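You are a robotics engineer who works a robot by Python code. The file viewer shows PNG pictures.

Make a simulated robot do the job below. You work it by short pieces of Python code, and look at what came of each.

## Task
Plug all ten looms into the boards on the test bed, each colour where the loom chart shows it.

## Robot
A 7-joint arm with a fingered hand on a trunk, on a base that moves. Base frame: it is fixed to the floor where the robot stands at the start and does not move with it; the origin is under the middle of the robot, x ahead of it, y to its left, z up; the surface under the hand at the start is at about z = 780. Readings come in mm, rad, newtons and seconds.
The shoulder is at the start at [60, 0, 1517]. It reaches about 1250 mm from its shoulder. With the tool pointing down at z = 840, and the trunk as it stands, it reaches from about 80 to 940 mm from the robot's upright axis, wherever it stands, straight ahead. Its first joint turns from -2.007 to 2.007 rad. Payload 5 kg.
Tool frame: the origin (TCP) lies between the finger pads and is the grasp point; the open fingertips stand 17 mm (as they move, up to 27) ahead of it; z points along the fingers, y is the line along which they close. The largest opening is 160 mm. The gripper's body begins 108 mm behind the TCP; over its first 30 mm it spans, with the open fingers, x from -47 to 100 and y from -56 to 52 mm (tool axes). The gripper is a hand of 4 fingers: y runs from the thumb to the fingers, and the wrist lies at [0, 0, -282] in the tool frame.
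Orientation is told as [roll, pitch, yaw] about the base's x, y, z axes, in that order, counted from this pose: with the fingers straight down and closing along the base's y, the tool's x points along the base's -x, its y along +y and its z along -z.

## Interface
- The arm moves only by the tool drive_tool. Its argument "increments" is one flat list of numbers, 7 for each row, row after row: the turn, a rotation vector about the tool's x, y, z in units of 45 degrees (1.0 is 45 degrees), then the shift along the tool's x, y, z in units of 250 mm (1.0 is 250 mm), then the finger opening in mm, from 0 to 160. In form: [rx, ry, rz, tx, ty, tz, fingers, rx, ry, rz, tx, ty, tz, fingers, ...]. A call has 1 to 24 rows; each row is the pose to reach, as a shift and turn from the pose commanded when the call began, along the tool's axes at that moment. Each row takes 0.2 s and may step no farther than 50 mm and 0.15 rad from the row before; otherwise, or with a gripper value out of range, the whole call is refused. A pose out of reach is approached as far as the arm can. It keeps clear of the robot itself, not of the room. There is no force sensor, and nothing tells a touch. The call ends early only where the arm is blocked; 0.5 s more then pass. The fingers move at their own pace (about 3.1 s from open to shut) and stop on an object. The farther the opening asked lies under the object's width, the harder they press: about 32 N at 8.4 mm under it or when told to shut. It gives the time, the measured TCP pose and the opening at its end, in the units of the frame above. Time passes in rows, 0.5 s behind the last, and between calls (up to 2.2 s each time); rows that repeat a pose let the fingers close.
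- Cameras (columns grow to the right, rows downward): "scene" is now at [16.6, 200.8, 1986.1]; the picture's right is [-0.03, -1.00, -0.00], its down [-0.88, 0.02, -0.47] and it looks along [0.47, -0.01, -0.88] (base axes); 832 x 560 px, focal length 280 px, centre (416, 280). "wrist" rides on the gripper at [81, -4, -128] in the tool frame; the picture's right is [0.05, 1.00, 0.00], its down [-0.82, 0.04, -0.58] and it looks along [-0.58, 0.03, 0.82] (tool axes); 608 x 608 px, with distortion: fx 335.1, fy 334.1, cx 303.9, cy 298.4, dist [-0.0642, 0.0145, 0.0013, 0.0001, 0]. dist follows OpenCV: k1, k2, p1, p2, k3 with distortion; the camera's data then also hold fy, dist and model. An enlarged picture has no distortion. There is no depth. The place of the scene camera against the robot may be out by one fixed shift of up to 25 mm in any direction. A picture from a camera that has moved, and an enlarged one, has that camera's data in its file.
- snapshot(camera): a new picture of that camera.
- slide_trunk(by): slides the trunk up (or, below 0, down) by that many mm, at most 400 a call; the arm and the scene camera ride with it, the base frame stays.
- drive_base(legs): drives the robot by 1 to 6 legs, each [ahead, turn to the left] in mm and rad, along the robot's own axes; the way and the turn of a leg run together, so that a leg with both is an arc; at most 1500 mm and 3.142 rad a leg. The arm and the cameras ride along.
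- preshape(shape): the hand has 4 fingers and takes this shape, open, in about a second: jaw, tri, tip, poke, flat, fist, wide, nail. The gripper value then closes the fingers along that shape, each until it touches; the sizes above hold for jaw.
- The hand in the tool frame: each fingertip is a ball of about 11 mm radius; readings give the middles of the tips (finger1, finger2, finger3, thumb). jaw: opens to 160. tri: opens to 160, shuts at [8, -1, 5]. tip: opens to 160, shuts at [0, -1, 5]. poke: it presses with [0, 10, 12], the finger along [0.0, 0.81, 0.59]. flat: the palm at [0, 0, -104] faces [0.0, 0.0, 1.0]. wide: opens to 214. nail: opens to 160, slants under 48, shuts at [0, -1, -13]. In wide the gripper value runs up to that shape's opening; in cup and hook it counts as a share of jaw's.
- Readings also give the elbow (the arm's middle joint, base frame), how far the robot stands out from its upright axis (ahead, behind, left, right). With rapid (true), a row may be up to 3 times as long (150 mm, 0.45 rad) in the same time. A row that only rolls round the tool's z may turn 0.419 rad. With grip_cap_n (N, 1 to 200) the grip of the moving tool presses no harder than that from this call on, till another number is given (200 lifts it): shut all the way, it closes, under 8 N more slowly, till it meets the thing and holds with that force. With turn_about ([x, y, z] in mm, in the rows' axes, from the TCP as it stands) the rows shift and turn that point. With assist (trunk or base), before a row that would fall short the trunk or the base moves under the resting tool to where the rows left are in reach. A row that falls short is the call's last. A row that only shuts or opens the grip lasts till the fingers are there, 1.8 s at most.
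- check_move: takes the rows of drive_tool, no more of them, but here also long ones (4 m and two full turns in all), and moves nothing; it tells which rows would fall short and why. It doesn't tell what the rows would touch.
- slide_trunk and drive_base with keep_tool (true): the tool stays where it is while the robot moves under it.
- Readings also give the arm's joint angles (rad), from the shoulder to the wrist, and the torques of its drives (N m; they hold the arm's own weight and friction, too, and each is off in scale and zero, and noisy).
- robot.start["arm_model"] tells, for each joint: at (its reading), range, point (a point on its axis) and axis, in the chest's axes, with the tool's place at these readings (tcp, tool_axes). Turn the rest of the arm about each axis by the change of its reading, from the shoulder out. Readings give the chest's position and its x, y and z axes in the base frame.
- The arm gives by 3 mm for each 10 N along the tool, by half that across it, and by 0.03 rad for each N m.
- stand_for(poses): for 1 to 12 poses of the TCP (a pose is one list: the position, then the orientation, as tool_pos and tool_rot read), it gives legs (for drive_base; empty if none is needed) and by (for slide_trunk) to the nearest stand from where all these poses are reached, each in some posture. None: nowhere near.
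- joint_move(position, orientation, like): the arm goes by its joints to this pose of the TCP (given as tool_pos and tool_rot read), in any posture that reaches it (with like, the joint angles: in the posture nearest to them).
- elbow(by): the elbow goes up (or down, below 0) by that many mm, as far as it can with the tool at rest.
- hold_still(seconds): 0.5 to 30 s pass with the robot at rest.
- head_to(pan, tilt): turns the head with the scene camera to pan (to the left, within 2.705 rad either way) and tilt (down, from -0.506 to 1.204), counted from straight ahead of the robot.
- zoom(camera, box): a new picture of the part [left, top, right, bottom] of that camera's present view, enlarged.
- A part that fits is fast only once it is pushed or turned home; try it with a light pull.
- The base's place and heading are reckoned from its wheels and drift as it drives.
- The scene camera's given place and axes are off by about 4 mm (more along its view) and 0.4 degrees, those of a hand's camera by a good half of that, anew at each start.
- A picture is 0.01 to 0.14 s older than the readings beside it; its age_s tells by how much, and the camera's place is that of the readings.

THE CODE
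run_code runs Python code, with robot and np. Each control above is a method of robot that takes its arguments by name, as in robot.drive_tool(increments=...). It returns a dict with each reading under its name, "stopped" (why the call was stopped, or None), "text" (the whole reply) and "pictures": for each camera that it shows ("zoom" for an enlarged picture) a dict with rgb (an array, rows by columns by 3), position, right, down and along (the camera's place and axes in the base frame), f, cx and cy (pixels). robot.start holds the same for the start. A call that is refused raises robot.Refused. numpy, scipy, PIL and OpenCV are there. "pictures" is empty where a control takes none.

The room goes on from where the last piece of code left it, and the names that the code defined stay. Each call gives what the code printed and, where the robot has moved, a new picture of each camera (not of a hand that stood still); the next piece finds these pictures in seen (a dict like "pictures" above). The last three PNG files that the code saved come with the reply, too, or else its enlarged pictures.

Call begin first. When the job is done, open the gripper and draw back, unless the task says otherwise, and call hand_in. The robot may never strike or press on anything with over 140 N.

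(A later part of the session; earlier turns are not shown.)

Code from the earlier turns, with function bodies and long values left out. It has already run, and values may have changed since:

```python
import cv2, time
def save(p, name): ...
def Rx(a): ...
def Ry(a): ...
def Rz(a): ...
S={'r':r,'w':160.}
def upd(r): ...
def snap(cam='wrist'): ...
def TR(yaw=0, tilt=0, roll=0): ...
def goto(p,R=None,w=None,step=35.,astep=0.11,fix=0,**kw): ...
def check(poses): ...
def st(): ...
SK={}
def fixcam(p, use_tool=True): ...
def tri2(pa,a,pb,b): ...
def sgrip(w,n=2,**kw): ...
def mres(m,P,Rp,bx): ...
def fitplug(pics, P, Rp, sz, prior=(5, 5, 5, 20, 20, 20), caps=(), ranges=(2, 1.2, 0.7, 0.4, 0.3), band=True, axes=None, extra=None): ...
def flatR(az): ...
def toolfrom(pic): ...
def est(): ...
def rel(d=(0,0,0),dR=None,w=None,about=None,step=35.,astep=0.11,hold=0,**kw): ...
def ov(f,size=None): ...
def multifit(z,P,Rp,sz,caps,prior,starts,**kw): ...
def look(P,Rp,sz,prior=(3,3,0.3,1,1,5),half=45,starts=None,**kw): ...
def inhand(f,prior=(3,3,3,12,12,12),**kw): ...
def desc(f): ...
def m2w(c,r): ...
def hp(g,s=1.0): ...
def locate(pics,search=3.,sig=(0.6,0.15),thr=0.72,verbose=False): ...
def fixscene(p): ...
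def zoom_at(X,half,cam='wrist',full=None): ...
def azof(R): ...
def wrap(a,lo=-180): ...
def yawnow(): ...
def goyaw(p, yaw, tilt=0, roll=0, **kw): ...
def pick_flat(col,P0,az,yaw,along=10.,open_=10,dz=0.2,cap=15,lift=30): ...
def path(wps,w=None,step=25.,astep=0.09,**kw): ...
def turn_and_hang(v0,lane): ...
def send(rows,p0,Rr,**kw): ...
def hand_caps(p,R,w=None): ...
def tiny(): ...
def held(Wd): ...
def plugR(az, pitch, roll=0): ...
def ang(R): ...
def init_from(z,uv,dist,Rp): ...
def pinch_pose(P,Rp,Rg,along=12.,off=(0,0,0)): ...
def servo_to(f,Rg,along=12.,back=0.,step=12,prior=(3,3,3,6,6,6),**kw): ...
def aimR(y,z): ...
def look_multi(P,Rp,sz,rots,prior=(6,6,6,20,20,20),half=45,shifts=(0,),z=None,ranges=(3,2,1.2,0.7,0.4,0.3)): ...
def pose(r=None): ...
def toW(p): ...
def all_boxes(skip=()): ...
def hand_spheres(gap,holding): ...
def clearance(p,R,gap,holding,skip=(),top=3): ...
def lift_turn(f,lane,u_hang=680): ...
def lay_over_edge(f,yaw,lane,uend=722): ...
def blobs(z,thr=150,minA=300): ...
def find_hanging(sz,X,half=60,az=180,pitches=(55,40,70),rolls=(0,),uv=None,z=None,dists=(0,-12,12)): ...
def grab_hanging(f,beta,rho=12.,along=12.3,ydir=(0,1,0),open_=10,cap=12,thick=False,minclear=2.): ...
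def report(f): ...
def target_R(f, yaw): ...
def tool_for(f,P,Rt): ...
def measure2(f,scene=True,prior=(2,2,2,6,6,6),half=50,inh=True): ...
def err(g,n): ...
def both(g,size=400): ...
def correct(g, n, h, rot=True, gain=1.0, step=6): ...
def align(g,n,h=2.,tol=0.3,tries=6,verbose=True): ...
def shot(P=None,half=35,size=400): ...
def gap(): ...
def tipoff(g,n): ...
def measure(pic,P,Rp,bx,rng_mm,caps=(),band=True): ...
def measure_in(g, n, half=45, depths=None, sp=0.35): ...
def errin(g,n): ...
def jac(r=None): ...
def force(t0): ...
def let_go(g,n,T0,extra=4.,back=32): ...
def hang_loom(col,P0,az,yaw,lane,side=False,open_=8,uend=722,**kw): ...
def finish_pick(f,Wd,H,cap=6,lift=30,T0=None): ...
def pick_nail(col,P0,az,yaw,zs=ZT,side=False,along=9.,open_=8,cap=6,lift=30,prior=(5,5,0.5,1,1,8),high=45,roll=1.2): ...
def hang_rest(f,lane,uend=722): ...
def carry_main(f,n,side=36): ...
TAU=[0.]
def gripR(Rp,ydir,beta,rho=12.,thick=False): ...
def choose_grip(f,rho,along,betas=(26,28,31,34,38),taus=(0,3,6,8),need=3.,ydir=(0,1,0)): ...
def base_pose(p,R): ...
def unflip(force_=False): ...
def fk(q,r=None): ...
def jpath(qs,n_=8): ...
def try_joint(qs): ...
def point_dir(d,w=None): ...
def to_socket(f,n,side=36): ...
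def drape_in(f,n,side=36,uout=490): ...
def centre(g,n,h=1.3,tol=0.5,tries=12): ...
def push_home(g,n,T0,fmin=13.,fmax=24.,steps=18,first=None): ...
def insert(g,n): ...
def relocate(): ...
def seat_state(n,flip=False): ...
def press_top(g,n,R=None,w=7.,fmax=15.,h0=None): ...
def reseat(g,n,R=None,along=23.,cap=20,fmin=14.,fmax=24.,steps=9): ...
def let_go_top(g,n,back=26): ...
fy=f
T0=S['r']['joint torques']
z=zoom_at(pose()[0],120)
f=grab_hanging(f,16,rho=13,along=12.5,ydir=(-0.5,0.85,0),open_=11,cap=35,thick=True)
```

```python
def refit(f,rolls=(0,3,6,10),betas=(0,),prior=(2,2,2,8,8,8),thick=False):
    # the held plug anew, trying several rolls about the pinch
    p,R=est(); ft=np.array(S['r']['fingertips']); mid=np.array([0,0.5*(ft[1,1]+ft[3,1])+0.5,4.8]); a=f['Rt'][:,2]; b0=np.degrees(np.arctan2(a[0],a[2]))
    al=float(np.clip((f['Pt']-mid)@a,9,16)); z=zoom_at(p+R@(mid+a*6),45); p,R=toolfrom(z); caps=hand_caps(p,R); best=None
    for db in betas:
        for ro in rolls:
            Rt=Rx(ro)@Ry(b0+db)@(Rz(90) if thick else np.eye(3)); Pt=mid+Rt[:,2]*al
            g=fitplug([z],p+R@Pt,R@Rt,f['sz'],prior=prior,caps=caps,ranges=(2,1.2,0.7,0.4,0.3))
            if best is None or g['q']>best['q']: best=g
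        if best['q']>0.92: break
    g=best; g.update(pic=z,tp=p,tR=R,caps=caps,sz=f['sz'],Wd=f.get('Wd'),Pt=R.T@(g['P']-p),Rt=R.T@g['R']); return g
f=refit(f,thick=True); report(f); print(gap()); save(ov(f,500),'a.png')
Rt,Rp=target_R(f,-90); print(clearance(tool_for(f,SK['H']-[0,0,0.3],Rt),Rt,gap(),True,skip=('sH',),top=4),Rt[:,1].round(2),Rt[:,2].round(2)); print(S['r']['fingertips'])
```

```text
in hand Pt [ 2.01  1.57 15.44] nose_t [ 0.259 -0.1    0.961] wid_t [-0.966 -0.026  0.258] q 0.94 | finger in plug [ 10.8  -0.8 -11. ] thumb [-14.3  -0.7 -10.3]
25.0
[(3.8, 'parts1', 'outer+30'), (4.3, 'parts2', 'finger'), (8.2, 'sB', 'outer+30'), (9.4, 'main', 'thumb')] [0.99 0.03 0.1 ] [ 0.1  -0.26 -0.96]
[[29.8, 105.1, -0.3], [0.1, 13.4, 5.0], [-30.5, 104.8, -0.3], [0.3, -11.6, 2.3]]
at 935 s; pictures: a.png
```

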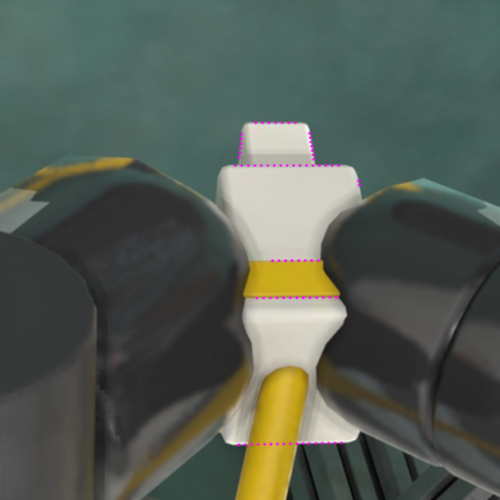

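```python
p,R=pose()
path([(p+[-10,0,10],None),([378,96,820],TR(10,-4)),([430,100,900],TR(0,0))],step=18); held(10); st()
path([([520,100,1020],None),([600,100,1140],None),([620,100,1225],None)],step=20); held(10); st()
upd(robot.hold_still(seconds=1.5)); f=refit(f,thick=True); report(f)
Rt,Rp=target_R(f,-90)
print(check([([600,200,1225],TR(-60)),([520,400,1225],TR(-90)),([430,545,1225],Rt),([430,545,1090],Rt),([500,530,950],Rt)]))
z=zoom_at([620,100,1050],90,'scene'); save(z,'a.png')
```

```text
t 938.5 p [430.4  98.6 902. ] z [ 0.006 -0.004 -1.   ] y [-0.01   1.    -0.004] w 7.5 q [0.103, 1.136, -0.213, 2.274, -0.637, -0.325, -1.134] trunk 175.0
t 943.3 p [ 620.9  100.1 1222.7] z [-0.002 -0.003 -1.   ] y [-0.007  1.    -0.003] w 7.4 q [0.649, 0.602, 0.52, 2.019, -0.494, 0.646, -1.356] trunk 175.0
 in hand Pt [-0.42  0.85 15.  ] nose_t [ 0.06  -0.007  0.998] wid_t [-0.998  0.016  0.06 ] q 0.41 | finger in plug [12.5 -0.8 -9.3] thumb [-12.5  -1.3 -11. ]
every row is in reach
fingertips at the last pose, as now bent (base frame): [[694.0, 450.0, 948.0], [600.0, 436.0, 946.0], [675.0, 392.0, 950.0], [575.0, 441.0, 949.0]]
at 946 s; pictures: scene, wrist, a.png
```

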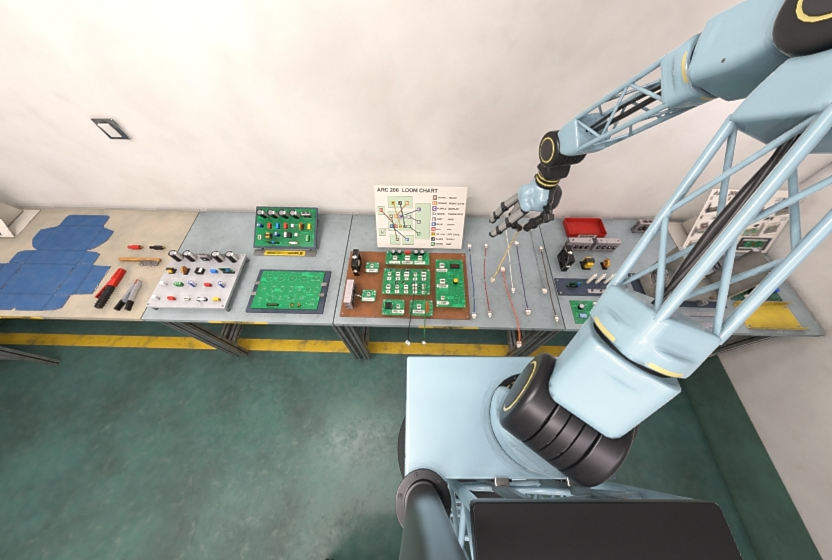

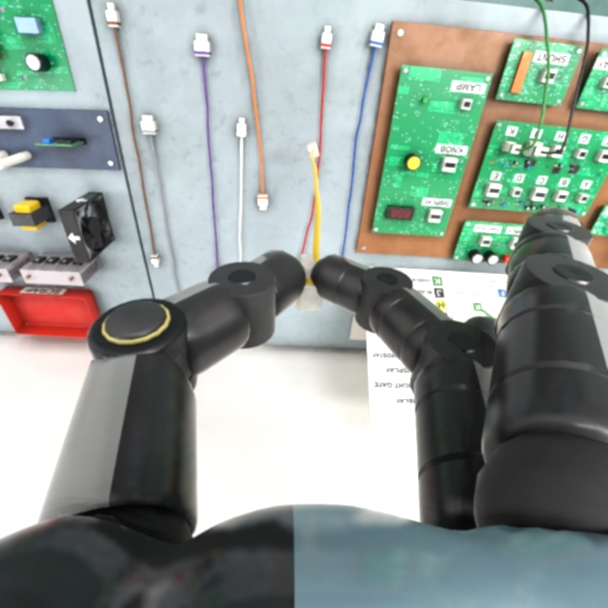

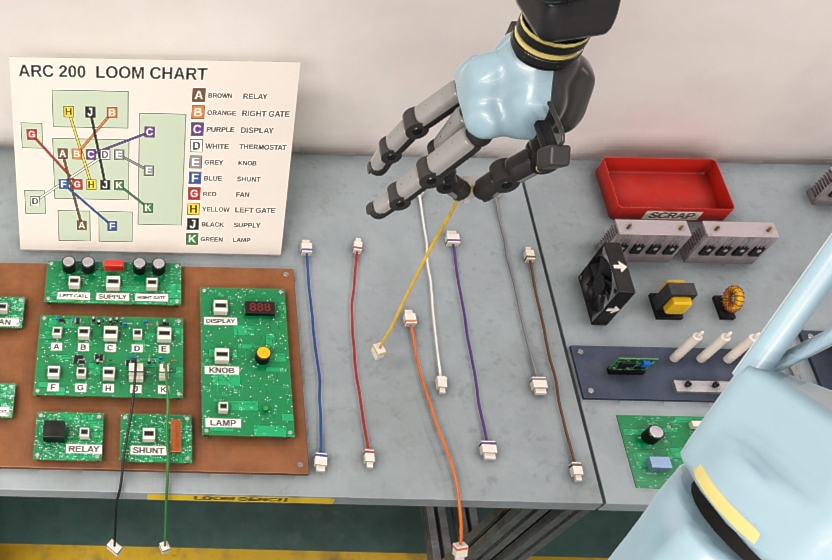

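```python
p,R=est(); z=zoom_at(p+R@[0,0,5],50); z2=zoom_at(p,16,'scene')
a=z['rgb']; b=cv2.resize(z2['rgb'],(int(608*832/560),608)); save(np.hstack([a,b]),'a.png'); print(gap(),S['r']['fingertips'])
```

```text
25.0 [[29.9, 103.7, 2.3], [0.1, 13.4, 5.0], [-29.3, 95.0, 4.8], [0.3, -11.6, 2.3]]
at 946 s; pictures: a.png
```

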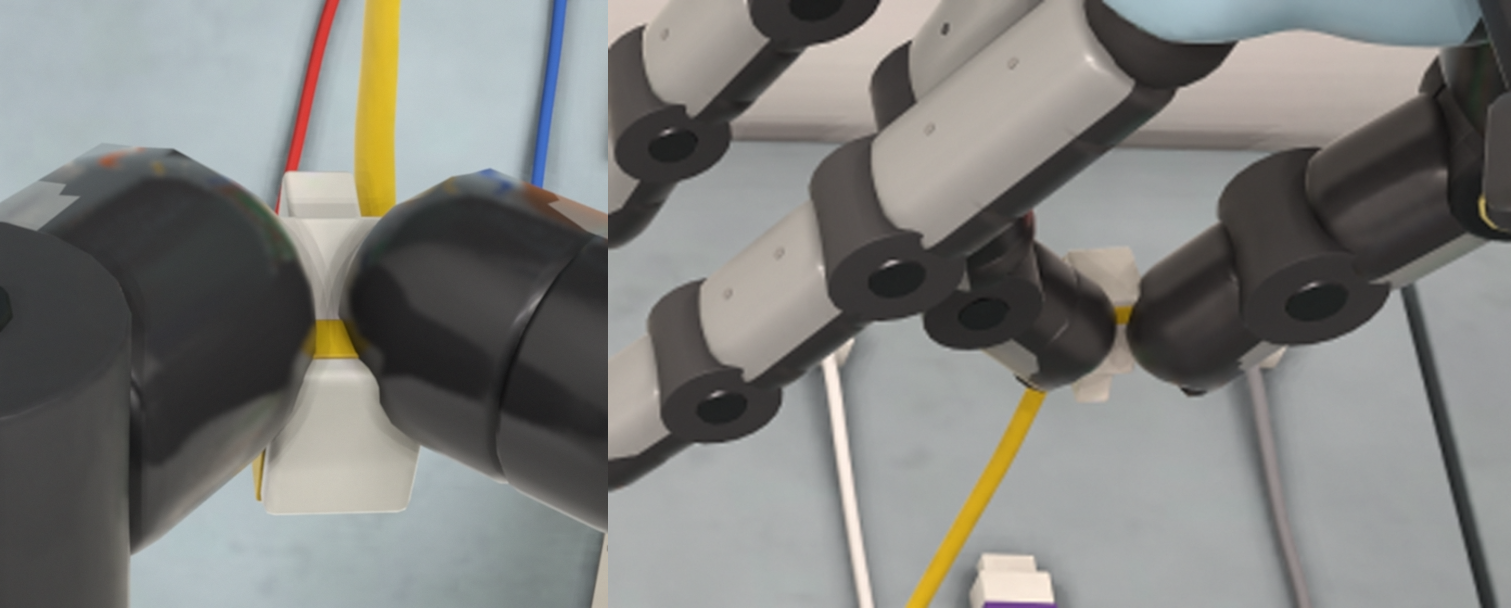

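```python
Rt0=np.array([[0,-0.966,0.259],[0,-0.026,-0.1],[0,0.258,0.961]]); Rt0[:,2]/=np.linalg.norm(Rt0[:,2]); Rt0[:,1]-=Rt0[:,2]*(Rt0[:,1]@Rt0[:,2]); Rt0[:,1]/=np.linalg.norm(Rt0[:,1]); Rt0[:,0]=np.cross(Rt0[:,1],Rt0[:,2])
p,R=toolfrom(z); caps=hand_caps(p,R); res=[]
for dx in (-2,-4,-6):
  for dz in (2,0,-2):
    for rz in (0,8,-8):
      g=fitplug([z],p+R@(np.array([2.0,1.0,15.4])+[dx,0,dz]),R@Rt0@Rz(rz),'m',prior=(2,2,2,8,8,8),caps=caps,ranges=(2,1.2,0.7,0.4,0.3))
      g.update(pic=z,tp=p,tR=R,caps=caps,sz='m',Wd=12.,Pt=R.T@(g['P']-p),Rt=R.T@g['R']); res.append(g)
res.sort(key=lambda g:-g['q'])
for g in res[:4]: report(g)
f=res[0]; save(ov(f,608),'a.png')
```

```text
in hand Pt [-4.7   1.89 17.31] nose_t [ 0.236 -0.072  0.969] wid_t [-0.969  0.051  0.24 ] q 0.97 | finger in plug [ 11.1  -6.7 -10.9] thumb [-13.9  -8.5 -10.9]
 in hand Pt [-4.3   1.83 16.64] nose_t [ 0.234 -0.069  0.97 ] wid_t [-0.97   0.052  0.238] q 0.97 | finger in plug [ 11.2  -6.1 -10.3] thumb [-13.8  -7.9 -10.4]
 in hand Pt [-4.48  1.9  16.94] nose_t [ 0.237 -0.064  0.969] wid_t [-0.968  0.065  0.241] q 0.94 | finger in plug [ 11.3  -6.3 -10.5] thumb [-13.7  -8.4 -10.7]
 in hand Pt [-4.2   1.77 16.44] nose_t [ 0.233 -0.08   0.969] wid_t [-0.971  0.028  0.236] q 0.93 | finger in plug [ 11.   -6.3 -10.3] thumb [-14.   -7.4 -10.1]
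at 946 s; pictures: a.png
```

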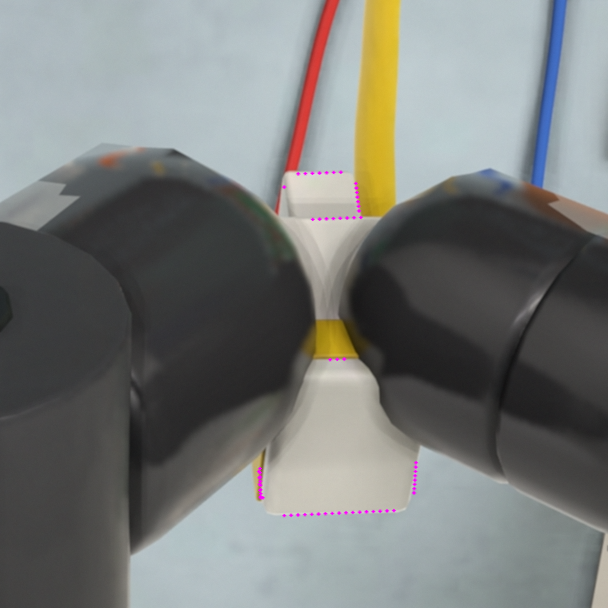

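```python
path([([742,98,1195],None),([742,98,1155],None),([705,98,1105],None),([560,98,962],None),([420,98,826],None),([396,98,785],None)],step=22); held(10); st()
z=zoom_at([560,100,790],70,'scene'); save(z,'a.png'); print(gap())
```

```text
t 953.0 p [397.   99.8 783.7] z [-0.001 -0.002 -1.   ] y [-0.009  1.    -0.002] w 7.4 q [0.049, 1.426, -0.248, 2.136, -0.553, -0.48, -1.138] trunk 175.0
25.0
at 953 s; pictures: scene, wrist, a.png
```

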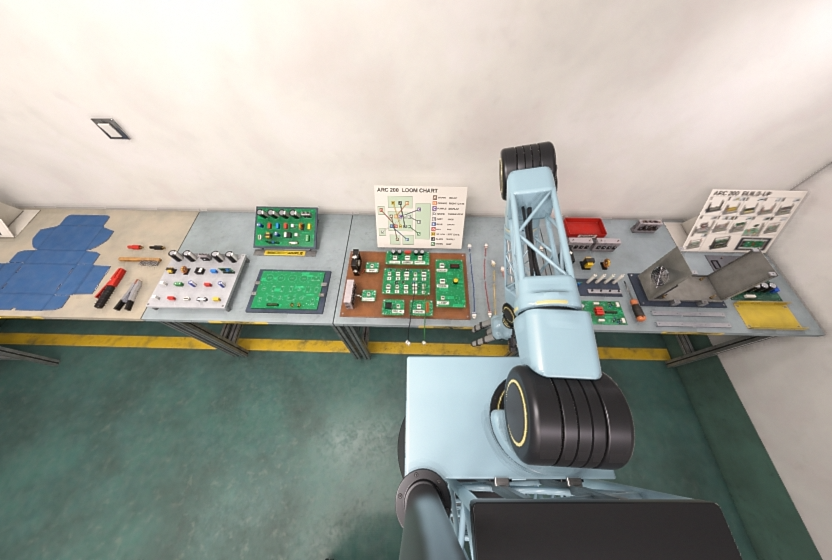

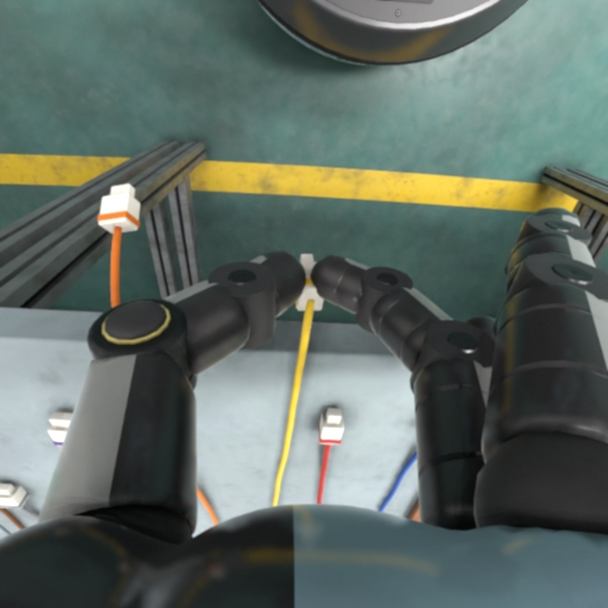

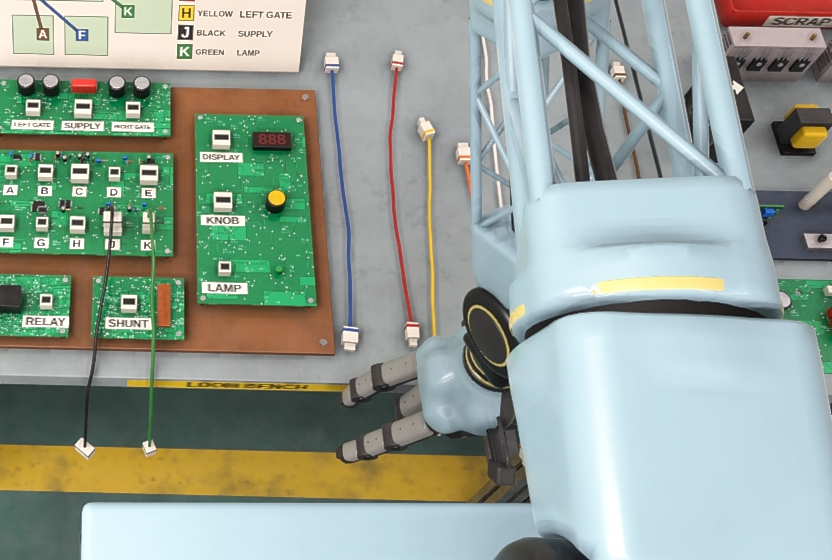

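```python
path([([385,98,760],TR(0,-5)),([381,98,732],TR(0,-12))],step=10); held(10)
sgrip(26,4); rel(-pose()[1][:,2]*30,step=10); upd(robot.hold_still(seconds=1.5))
f=find_hanging('m',[386,98,716],half=50,pitches=(88,),rolls=(90,70,110,45,135,0),dists=(0,10,-10)); save(ov(f,500),'a.png'); st()
```

```text
hanging [387.8 101.8 719.6] nose [-0.  0. -1.] pitch 89.8 az 94.0 | wid [ 1.   -0.01 -0.  ] 0.96
t 959.2 p [373.7  98.3 763.4] z [ 0.208 -0.002 -0.978] y [ 0.005  1.    -0.001] w 26.3 q [-0.005, 1.571, -0.298, 2.203, -0.37, -0.885, -1.234] trunk 175.0
at 959 s; pictures: scene, wrist, a.png
```

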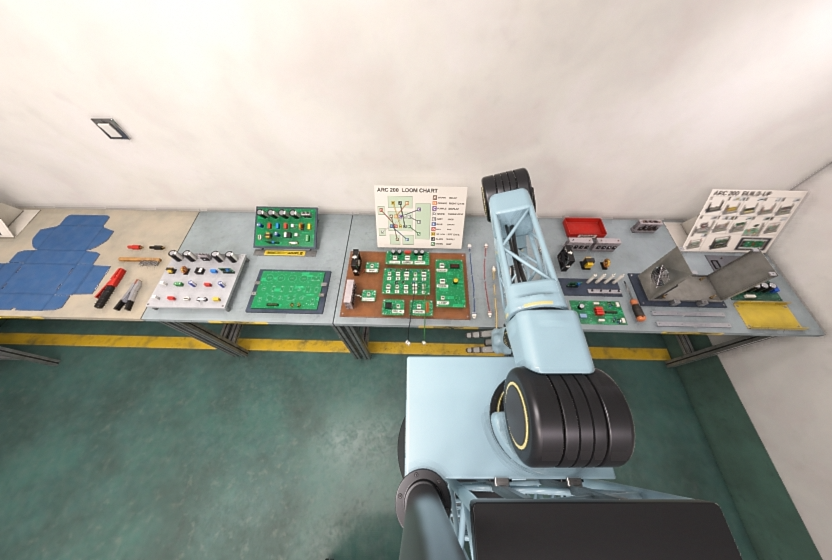

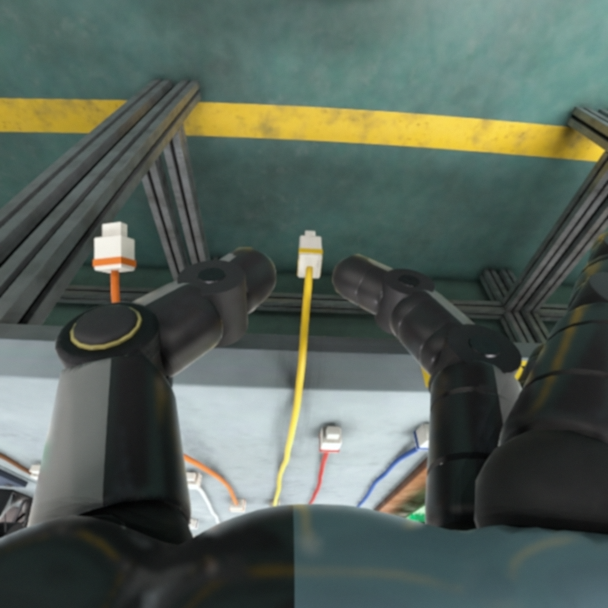

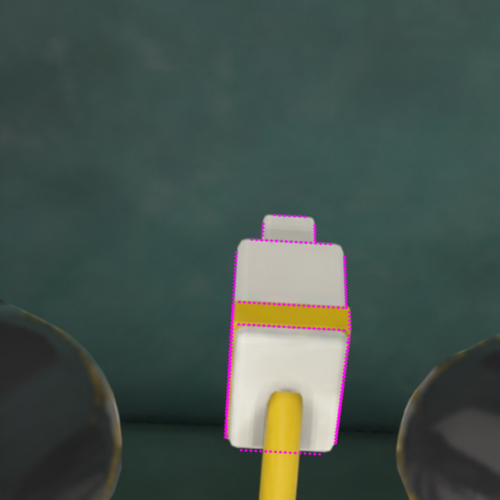

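```python
TAU[0]=0
f=grab_hanging(f,17,rho=7,along=13.0,ydir=(0,1,0),open_=11,cap=14,thick=True); print(gap(),S['r']['fingertips'])
if f['q']<0.85: f=refit(f,thick=True); report(f)
save(ov(f,500),'a.png')
```

```text
clear [(19.6, 'bench', 'outer-30'), (42.0, 'beam', 'outer-30')]
 before Pt [ 2.13 -2.92 20.22] nose_t [ 0.299 -0.141  0.944] wid_t [-0.954 -0.03   0.298] q 0.89
 in hand Pt [ 2.37 -1.47 19.32] nose_t [ 0.303 -0.107  0.947] wid_t [-0.953 -0.023  0.303] q 1.00 | finger in plug [ 14.2  -2.2 -15.2] thumb [-14.7  -2.1 -13.9]
28.8 [[29.8, 98.3, 4.0], [0.1, 14.3, 4.6], [-29.2, 104.2, 1.3], [-0.7, -14.5, 4.4]]
at 965 s; pictures: scene, wrist, a.png
```

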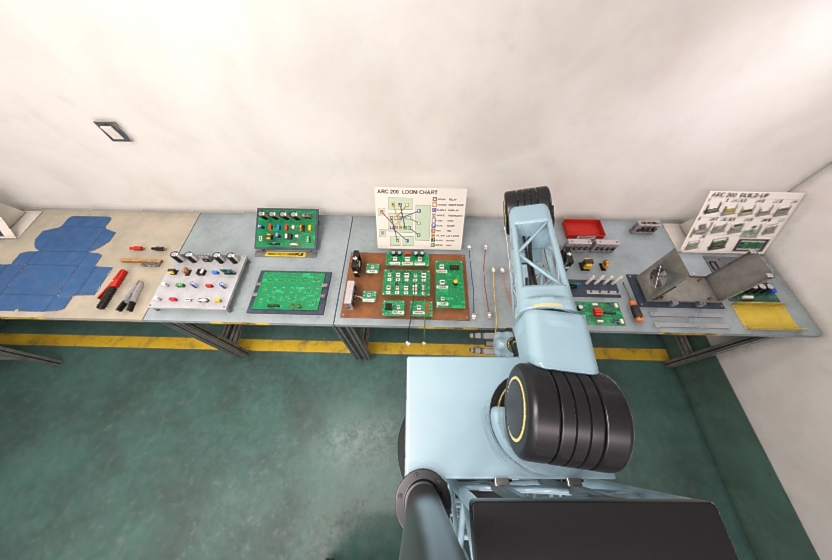

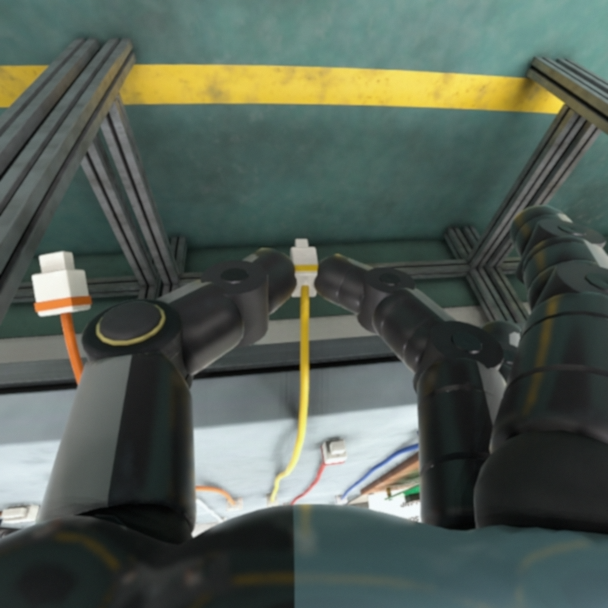

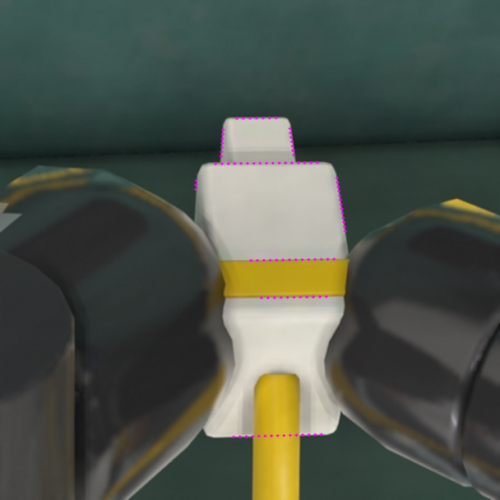

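```python
p,R=pose()
path([(p+[-8,0,10],None),([378,98,820],TR(0,-4)),([430,100,900],TR(0,0)),([520,100,1020],None),([600,100,1140],None),([620,100,1225],None)],step=22); held(12); st()
f2=inhand(f,prior=(2,2,2,6,6,6)); f2['Wd']=12.; report(f2); print(gap()); save(ov(f2,500),'a.png')
```

```text
t 971.5 p [ 619.1   99.  1224. ] z [ 0.01  -0.002 -1.   ] y [-0.005  1.    -0.002] w 9.8 q [0.714, 0.632, 0.593, 2.032, -0.585, 0.641, -1.279] trunk 165.0
 in hand Pt [ 1.75 -1.1  20.48] nose_t [ 0.305 -0.078  0.949] wid_t [-0.952  0.005  0.306] q 0.94 | finger in plug [ 14.2  -2.8 -15.7] thumb [-14.6  -3.5 -15.2]
28.8
at 972 s; pictures: scene, wrist, a.png
```

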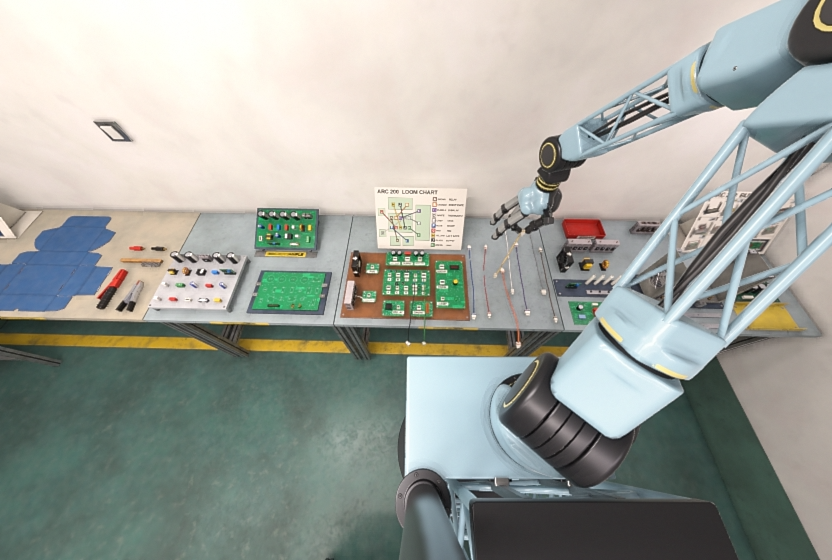

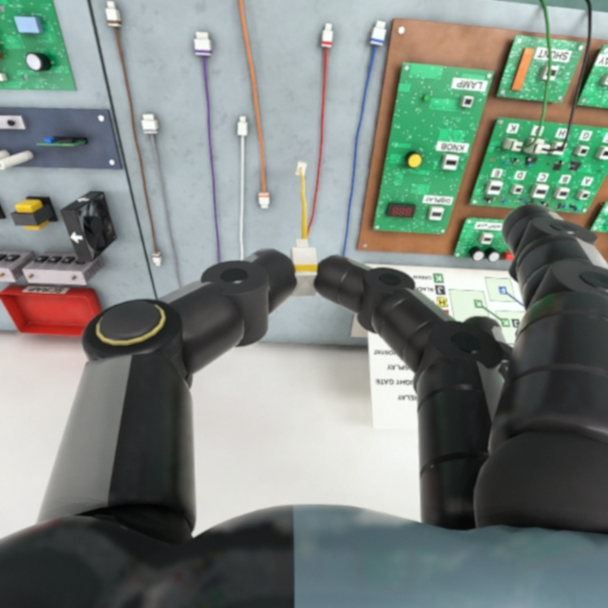

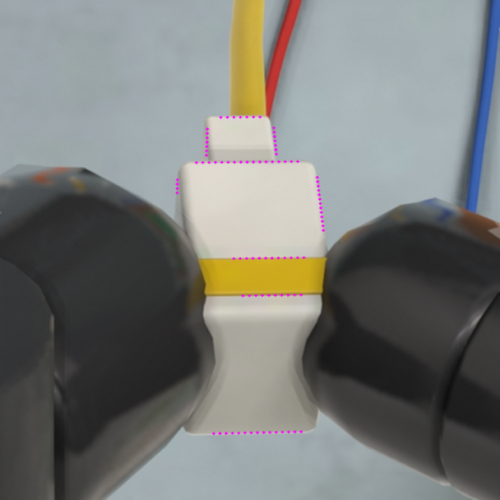

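```python
f['Wd']=12.
Rt,Rp=target_R(f,-90); Rd=Rz(-65)@Rt
print(clearance(tool_for(f,SK['H']-[0,0,0.3],Rt),Rt,gap(),True,skip=('sH',),top=4))
print(check([([600,200,1225],TR(-60)),([520,400,1225],TR(-110)),([425,548,1225],Rd),([425,548,1090],Rd),([500,535,950],Rd)]))
goto([600,200,1228],TR(-60),astep=0.1); goto([520,400,1228],TR(-110),astep=0.1); goto([425,548,1225],Rd,astep=0.1,step=25); held(12); st()
upd(robot.hold_still(seconds=1.5))
z=zoom_at([450,520,900],90,'scene'); save(z,'a.png')
```

```text
[(7.1, 'parts1', 'outer+30'), (7.4, 'parts2', 'finger'), (12.5, 'sB', 'outer+30'), (13.1, 'main', 'thumb')]
every row is in reach
fingertips at the last pose, as now bent (base frame): [[638.0, 360.0, 950.0], [587.0, 430.0, 951.0], [583.0, 346.0, 970.0], [579.0, 457.0, 949.0]]
t 982.9 p [ 424.1  549.2 1226.1] z [-0.231 -0.234 -0.944] y [ 0.443 -0.89   0.112] w 9.3 q [-0.787, 0.588, -0.096, 2.005, 0.038, 0.887, 1.819] trunk 165.0
at 985 s; pictures: scene, wrist, a.png
```

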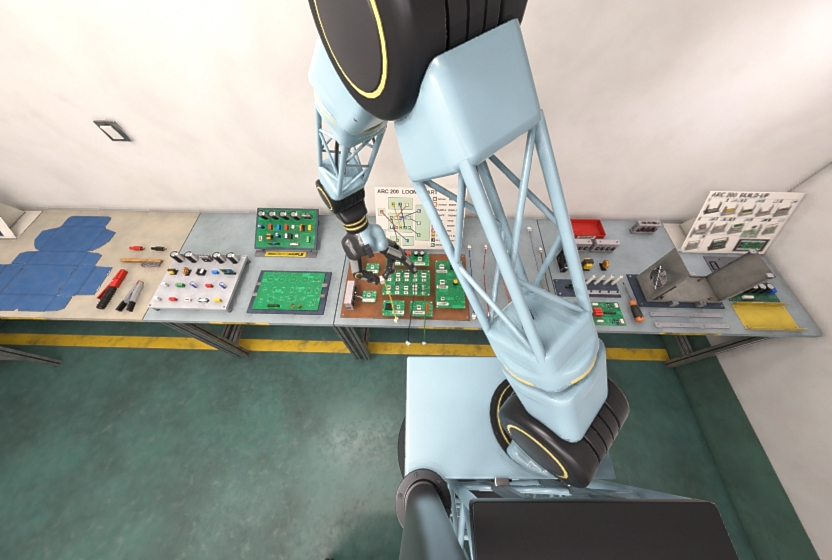

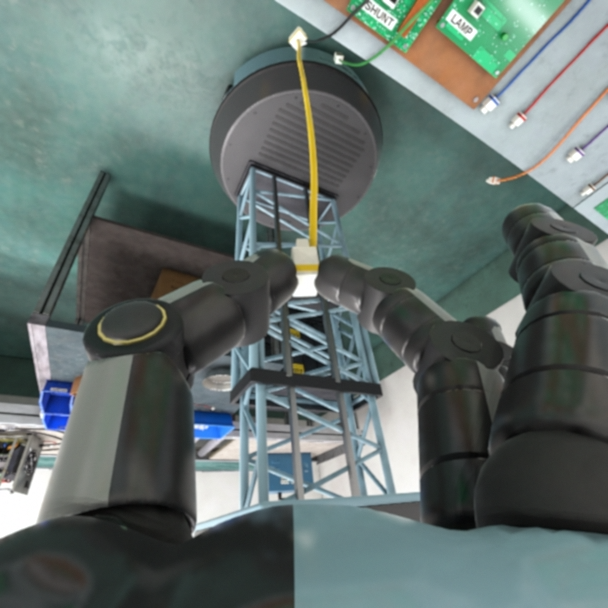

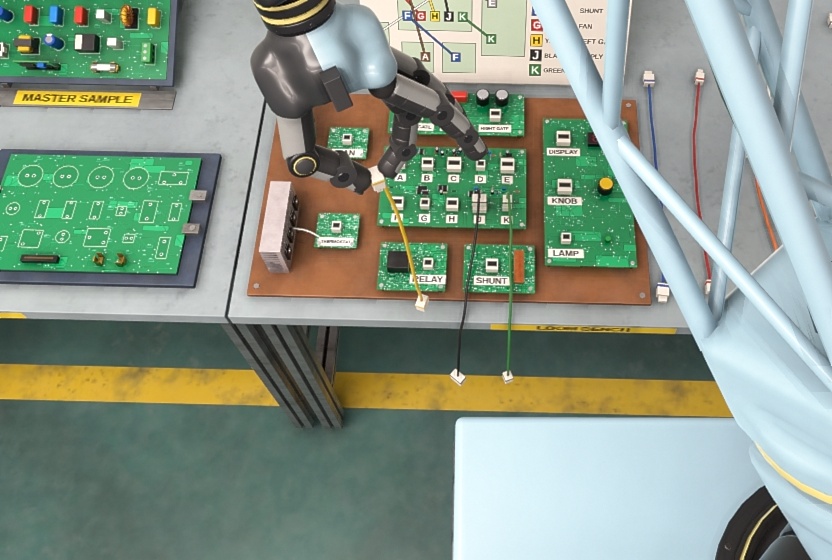

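```python
w_=fixcam(snap()); Xf,e=tri2(z,(422,302),w_,(298,38)); print(Xf,e)
du=min(0,418-Xf[0]); dv=555-Xf[1]
goto([425+du,548+dv,1215],Rd,step=15); goto([425+du,548+dv,1085],Rd,step=16)
path([([500,540,960],Rd),([570,515,895],Rd)],step=16); held(12); st()
z=zoom_at([520,510,800],60,'scene'); save(z,'a.png')
```

```text
[436.29 524.53 864.46] 0.43
t 993.5 p [570.6 515.5 893.6] z [-0.224 -0.227 -0.948] y [ 0.442 -0.89   0.109] w 9.3 q [-0.59, 1.265, -0.086, 1.534, 0.024, 0.661, 1.679] trunk 165.0
at 994 s; pictures: scene, wrist, a.png
```

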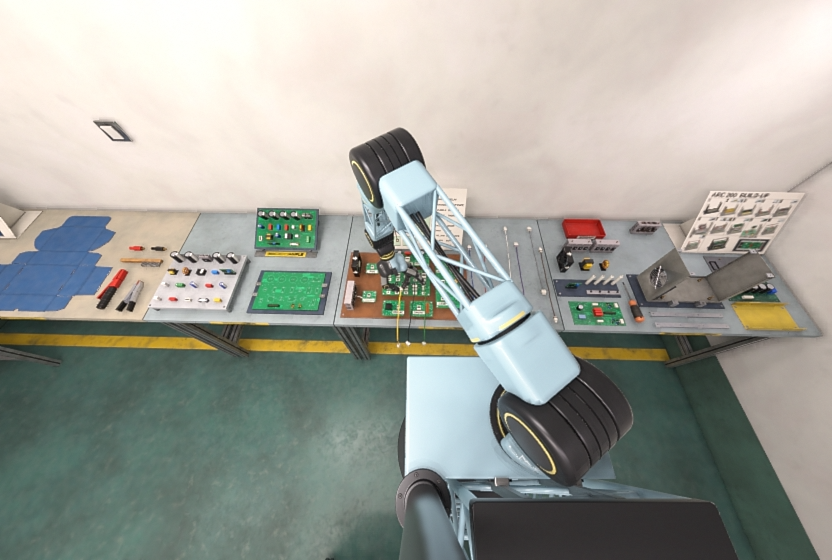

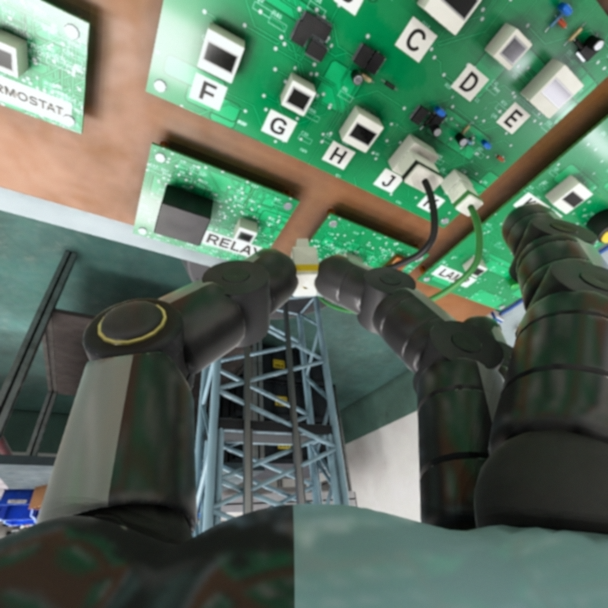

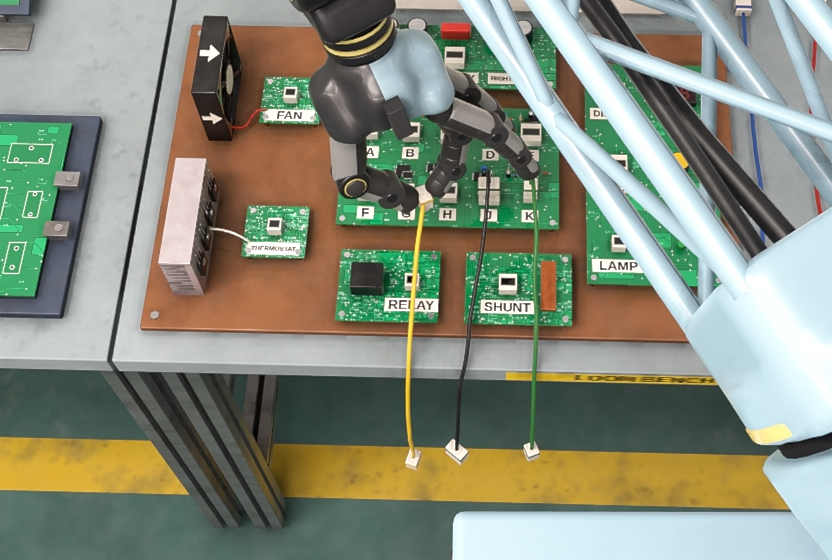

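```python
n='H'; X=SK[n]
goto([590,508,905],Rd,step=12); goto(tool_for(f,X+[0,4,70],Rt),Rt,astep=0.08); held(12)
goto(tool_for(f,X+[0,2,28],Rt),Rt,step=10,fix=1)
g=measure2(f,False); print(err(g,n)); correct(g,n,10); g=measure2(g,True); print(err(g,n)); report(g); save(both(g,500),'a.png'); st()
```

```text
tip off [ 0.08  3.1  19.43] lean(u,v) 0.3 0.6 yaw 0.1 q 1.00 loc (191, np.float64(0.08))
tip off [ 0.32 -1.07  9.47] lean(u,v) 0.4 0.9 yaw 0.1 q 0.97 loc (183, np.float64(0.09))
 in hand Pt [ 2.58 -0.98 19.65] nose_t [ 0.314 -0.097  0.945] wid_t [-0.949 -0.03   0.313] q 0.97 | finger in plug [ 13.8  -2.3 -15.4] thumb [-15.1  -2.1 -14.4]
t 1004.3 p [612.8 495.4 851. ] z [ 0.107 -0.299 -0.948] y [0.994 0.031 0.103] w 9.3 q [-0.682, 1.319, -0.141, 1.597, -0.485, 0.368, 1.114] trunk 165.0
at 1006 s; pictures: scene, wrist, a.png
```

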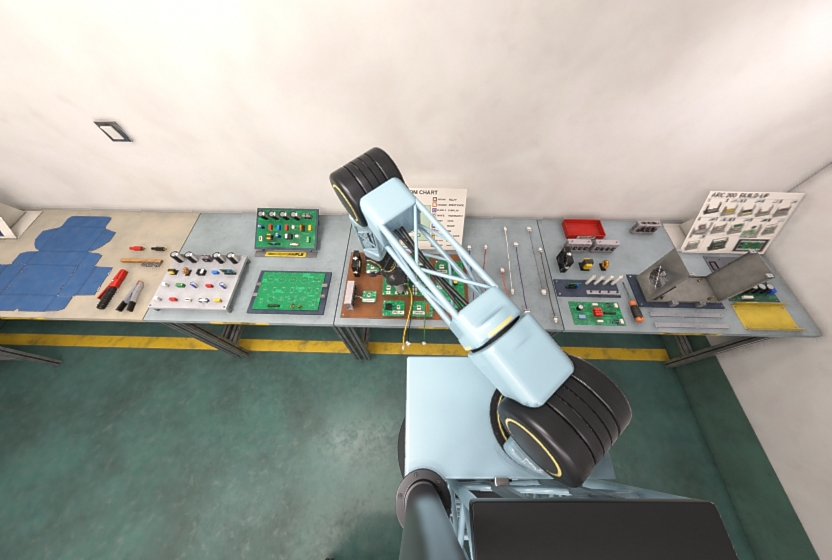

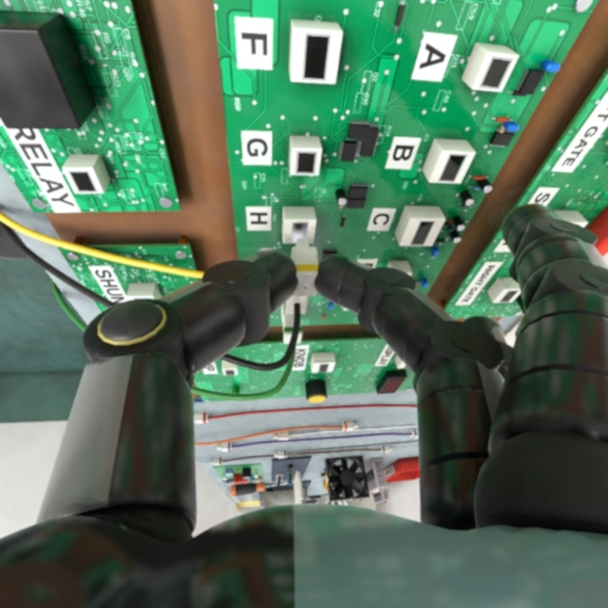

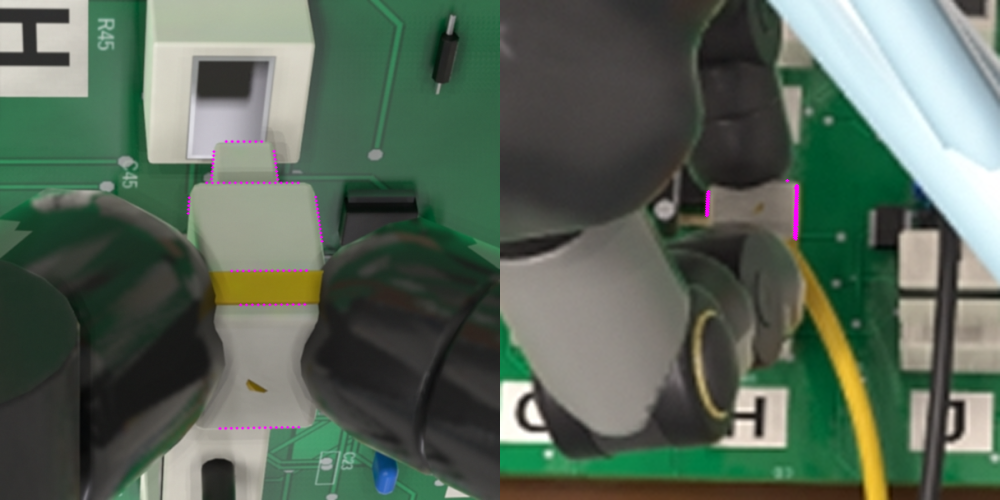

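```python
sgrip(0,3,grip_cap_n=22); g=measure2(g,False); print(gap(),err(g,n))
g,ok=insert(g,n); print(ok); save(ov(g,500),'a.png')
```

```text
29.5 tip off [ 0.48 -1.01  9.27] lean(u,v) 0.7 0.8 yaw -0.1 q 0.97 loc (174, np.float64(0.09))
   tip off [-0.39 -0.34  1.56] lean(u,v) 0.2 -0.6 yaw 0.8 q 0.99 loc (151, np.float64(0.08))
   h 8.46 lean 0.5 -0.6 q 0.95 Pt [ 3.  -0.8 18.4] gap 29.5 F [-0.   0.  -0.1]
   h 7.95 lean 0.5 -1.6 q 0.98 Pt [ 2.6 -0.7 18.3] gap 28.2 F [-0.7  1.5  5.2]
   h 7.42 lean 0.2 -2.4 q 0.98 Pt [ 2.3 -0.7 18.2] gap 28.2 F [-1.7  1.8  8.7]
   h 4.91 lean -0.3 -0.3 q 0.97 Pt [ 2.4 -0.7 18.8] gap 28.2 F [-1.1  1.1  6.6]
   h 3.05 lean -0.4 -0.7 q 0.97 Pt [ 2.2 -0.7 19. ] gap 28.2 F [-1.2  1.2  9.6]
   h 0.34 lean -0.9 -0.3 q 1.00 Pt [ 2.4 -0.8 18.7] gap 28.2 F [-1.9  1.5  7.4]
   h -0.12 lean 0.0 -0.7 q 1.00 Pt [ 2.2 -0.5 18.6] gap 28.2 F [-0.6  2.4  9.9]
   h -0.23 lean -0.0 -1.1 q 1.00 Pt [ 2.  -0.5 18.2] gap 28.2 F [-2.8  0.6 17.2]
True
at 1023 s; pictures: scene, wrist, a.png
```

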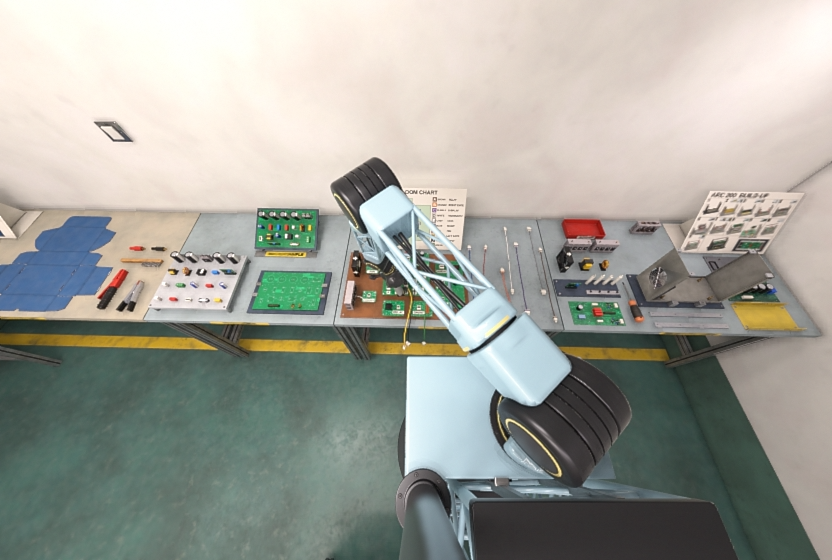

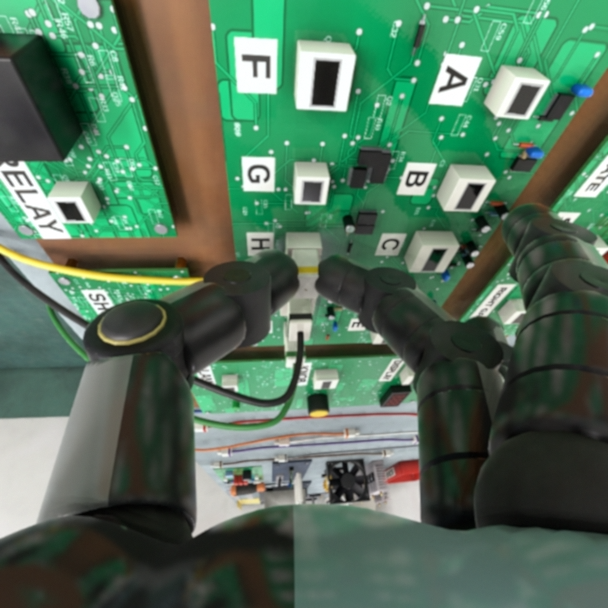

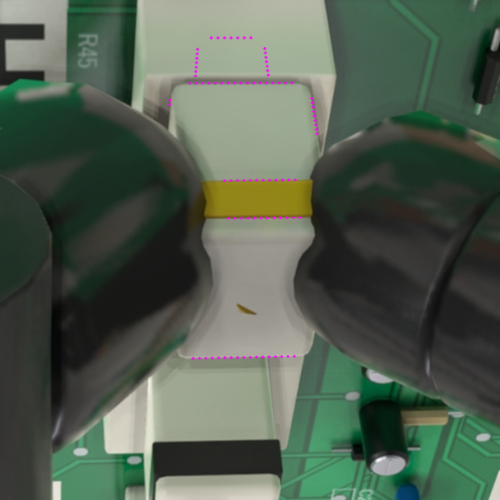

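```python
g=let_go(g,'H',g['T0'],extra=6)
gj=seat_state('J')
rel([0,20,90]); goto([640,400,1050],TR(-90,0)); st()
z=zoom_at([520,500,780],55,'scene'); save(z,'a.png')
```

```text
open gap 41.8 off-centre 1.8 h -0.29
   H final: h -0.28 lean -0.2 0.6 q 0.81
   J h -0.59 lean 0.9 -0.6 q 0.86
t 1031.6 p [ 641.9  399.2 1053.2] z [-0.002 -0.009 -1.   ] y [ 1.    -0.003 -0.002] w 18.9 q [-0.103, 0.902, 0.211, 1.888, -0.45, 0.403, 0.684] trunk 165.0
at 1032 s; pictures: scene, wrist, a.png
```

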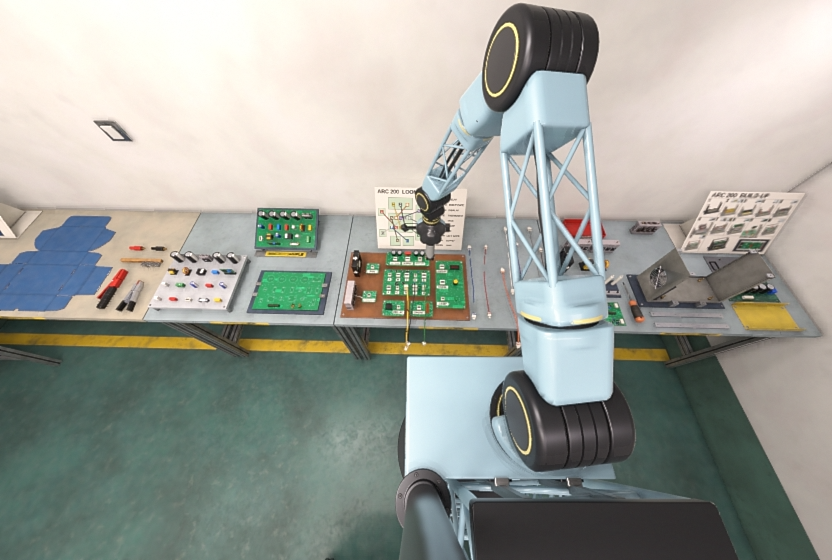

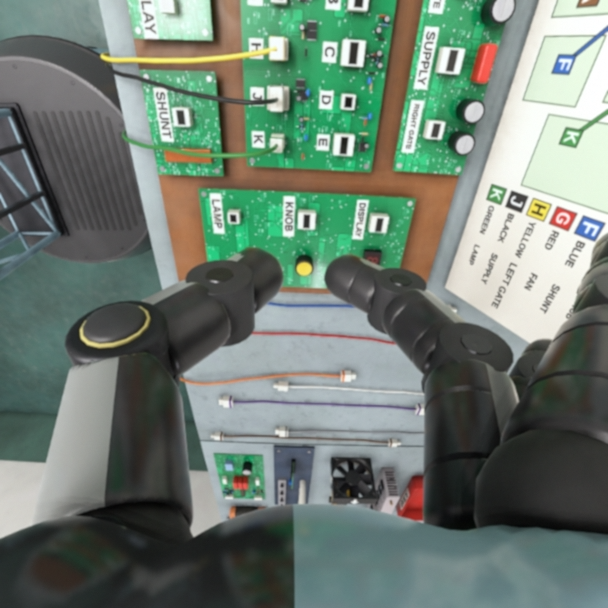

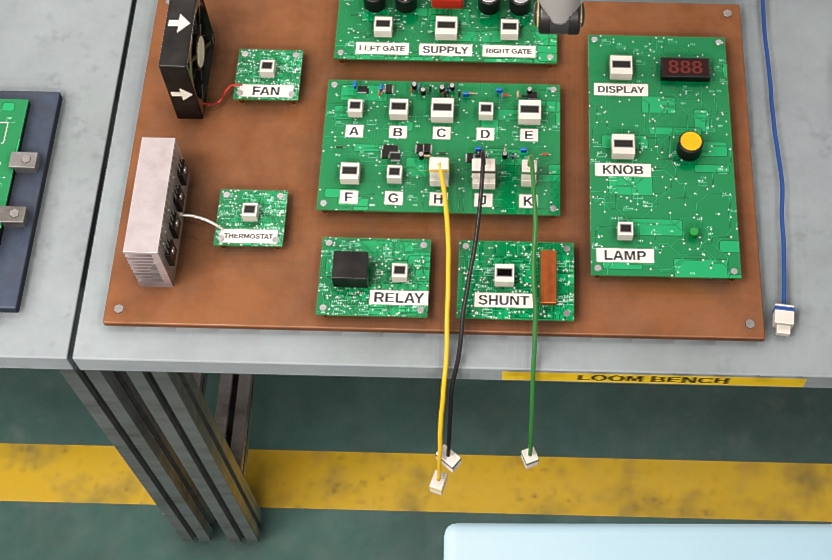

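```python
goto([560,330,1000],TR(-45,0)); upd(robot.elbow(by=300)); goto([430,300,900],TR(20,0)); goto([375,310,790],TR(45,0,35)); st()
z=zoom_at([400,460,700],110); save(z,'a.png')
```

```text
t 1040.0 p [373.1 309.5 790.5] z [-0.408  0.405 -0.818] y [-0.576  0.582  0.575] w 18.9 q [-0.354, 1.552, -0.384, 1.904, -1.634, -0.918, -0.555] trunk 165.0
at 1040 s; pictures: scene, wrist, a.png
```

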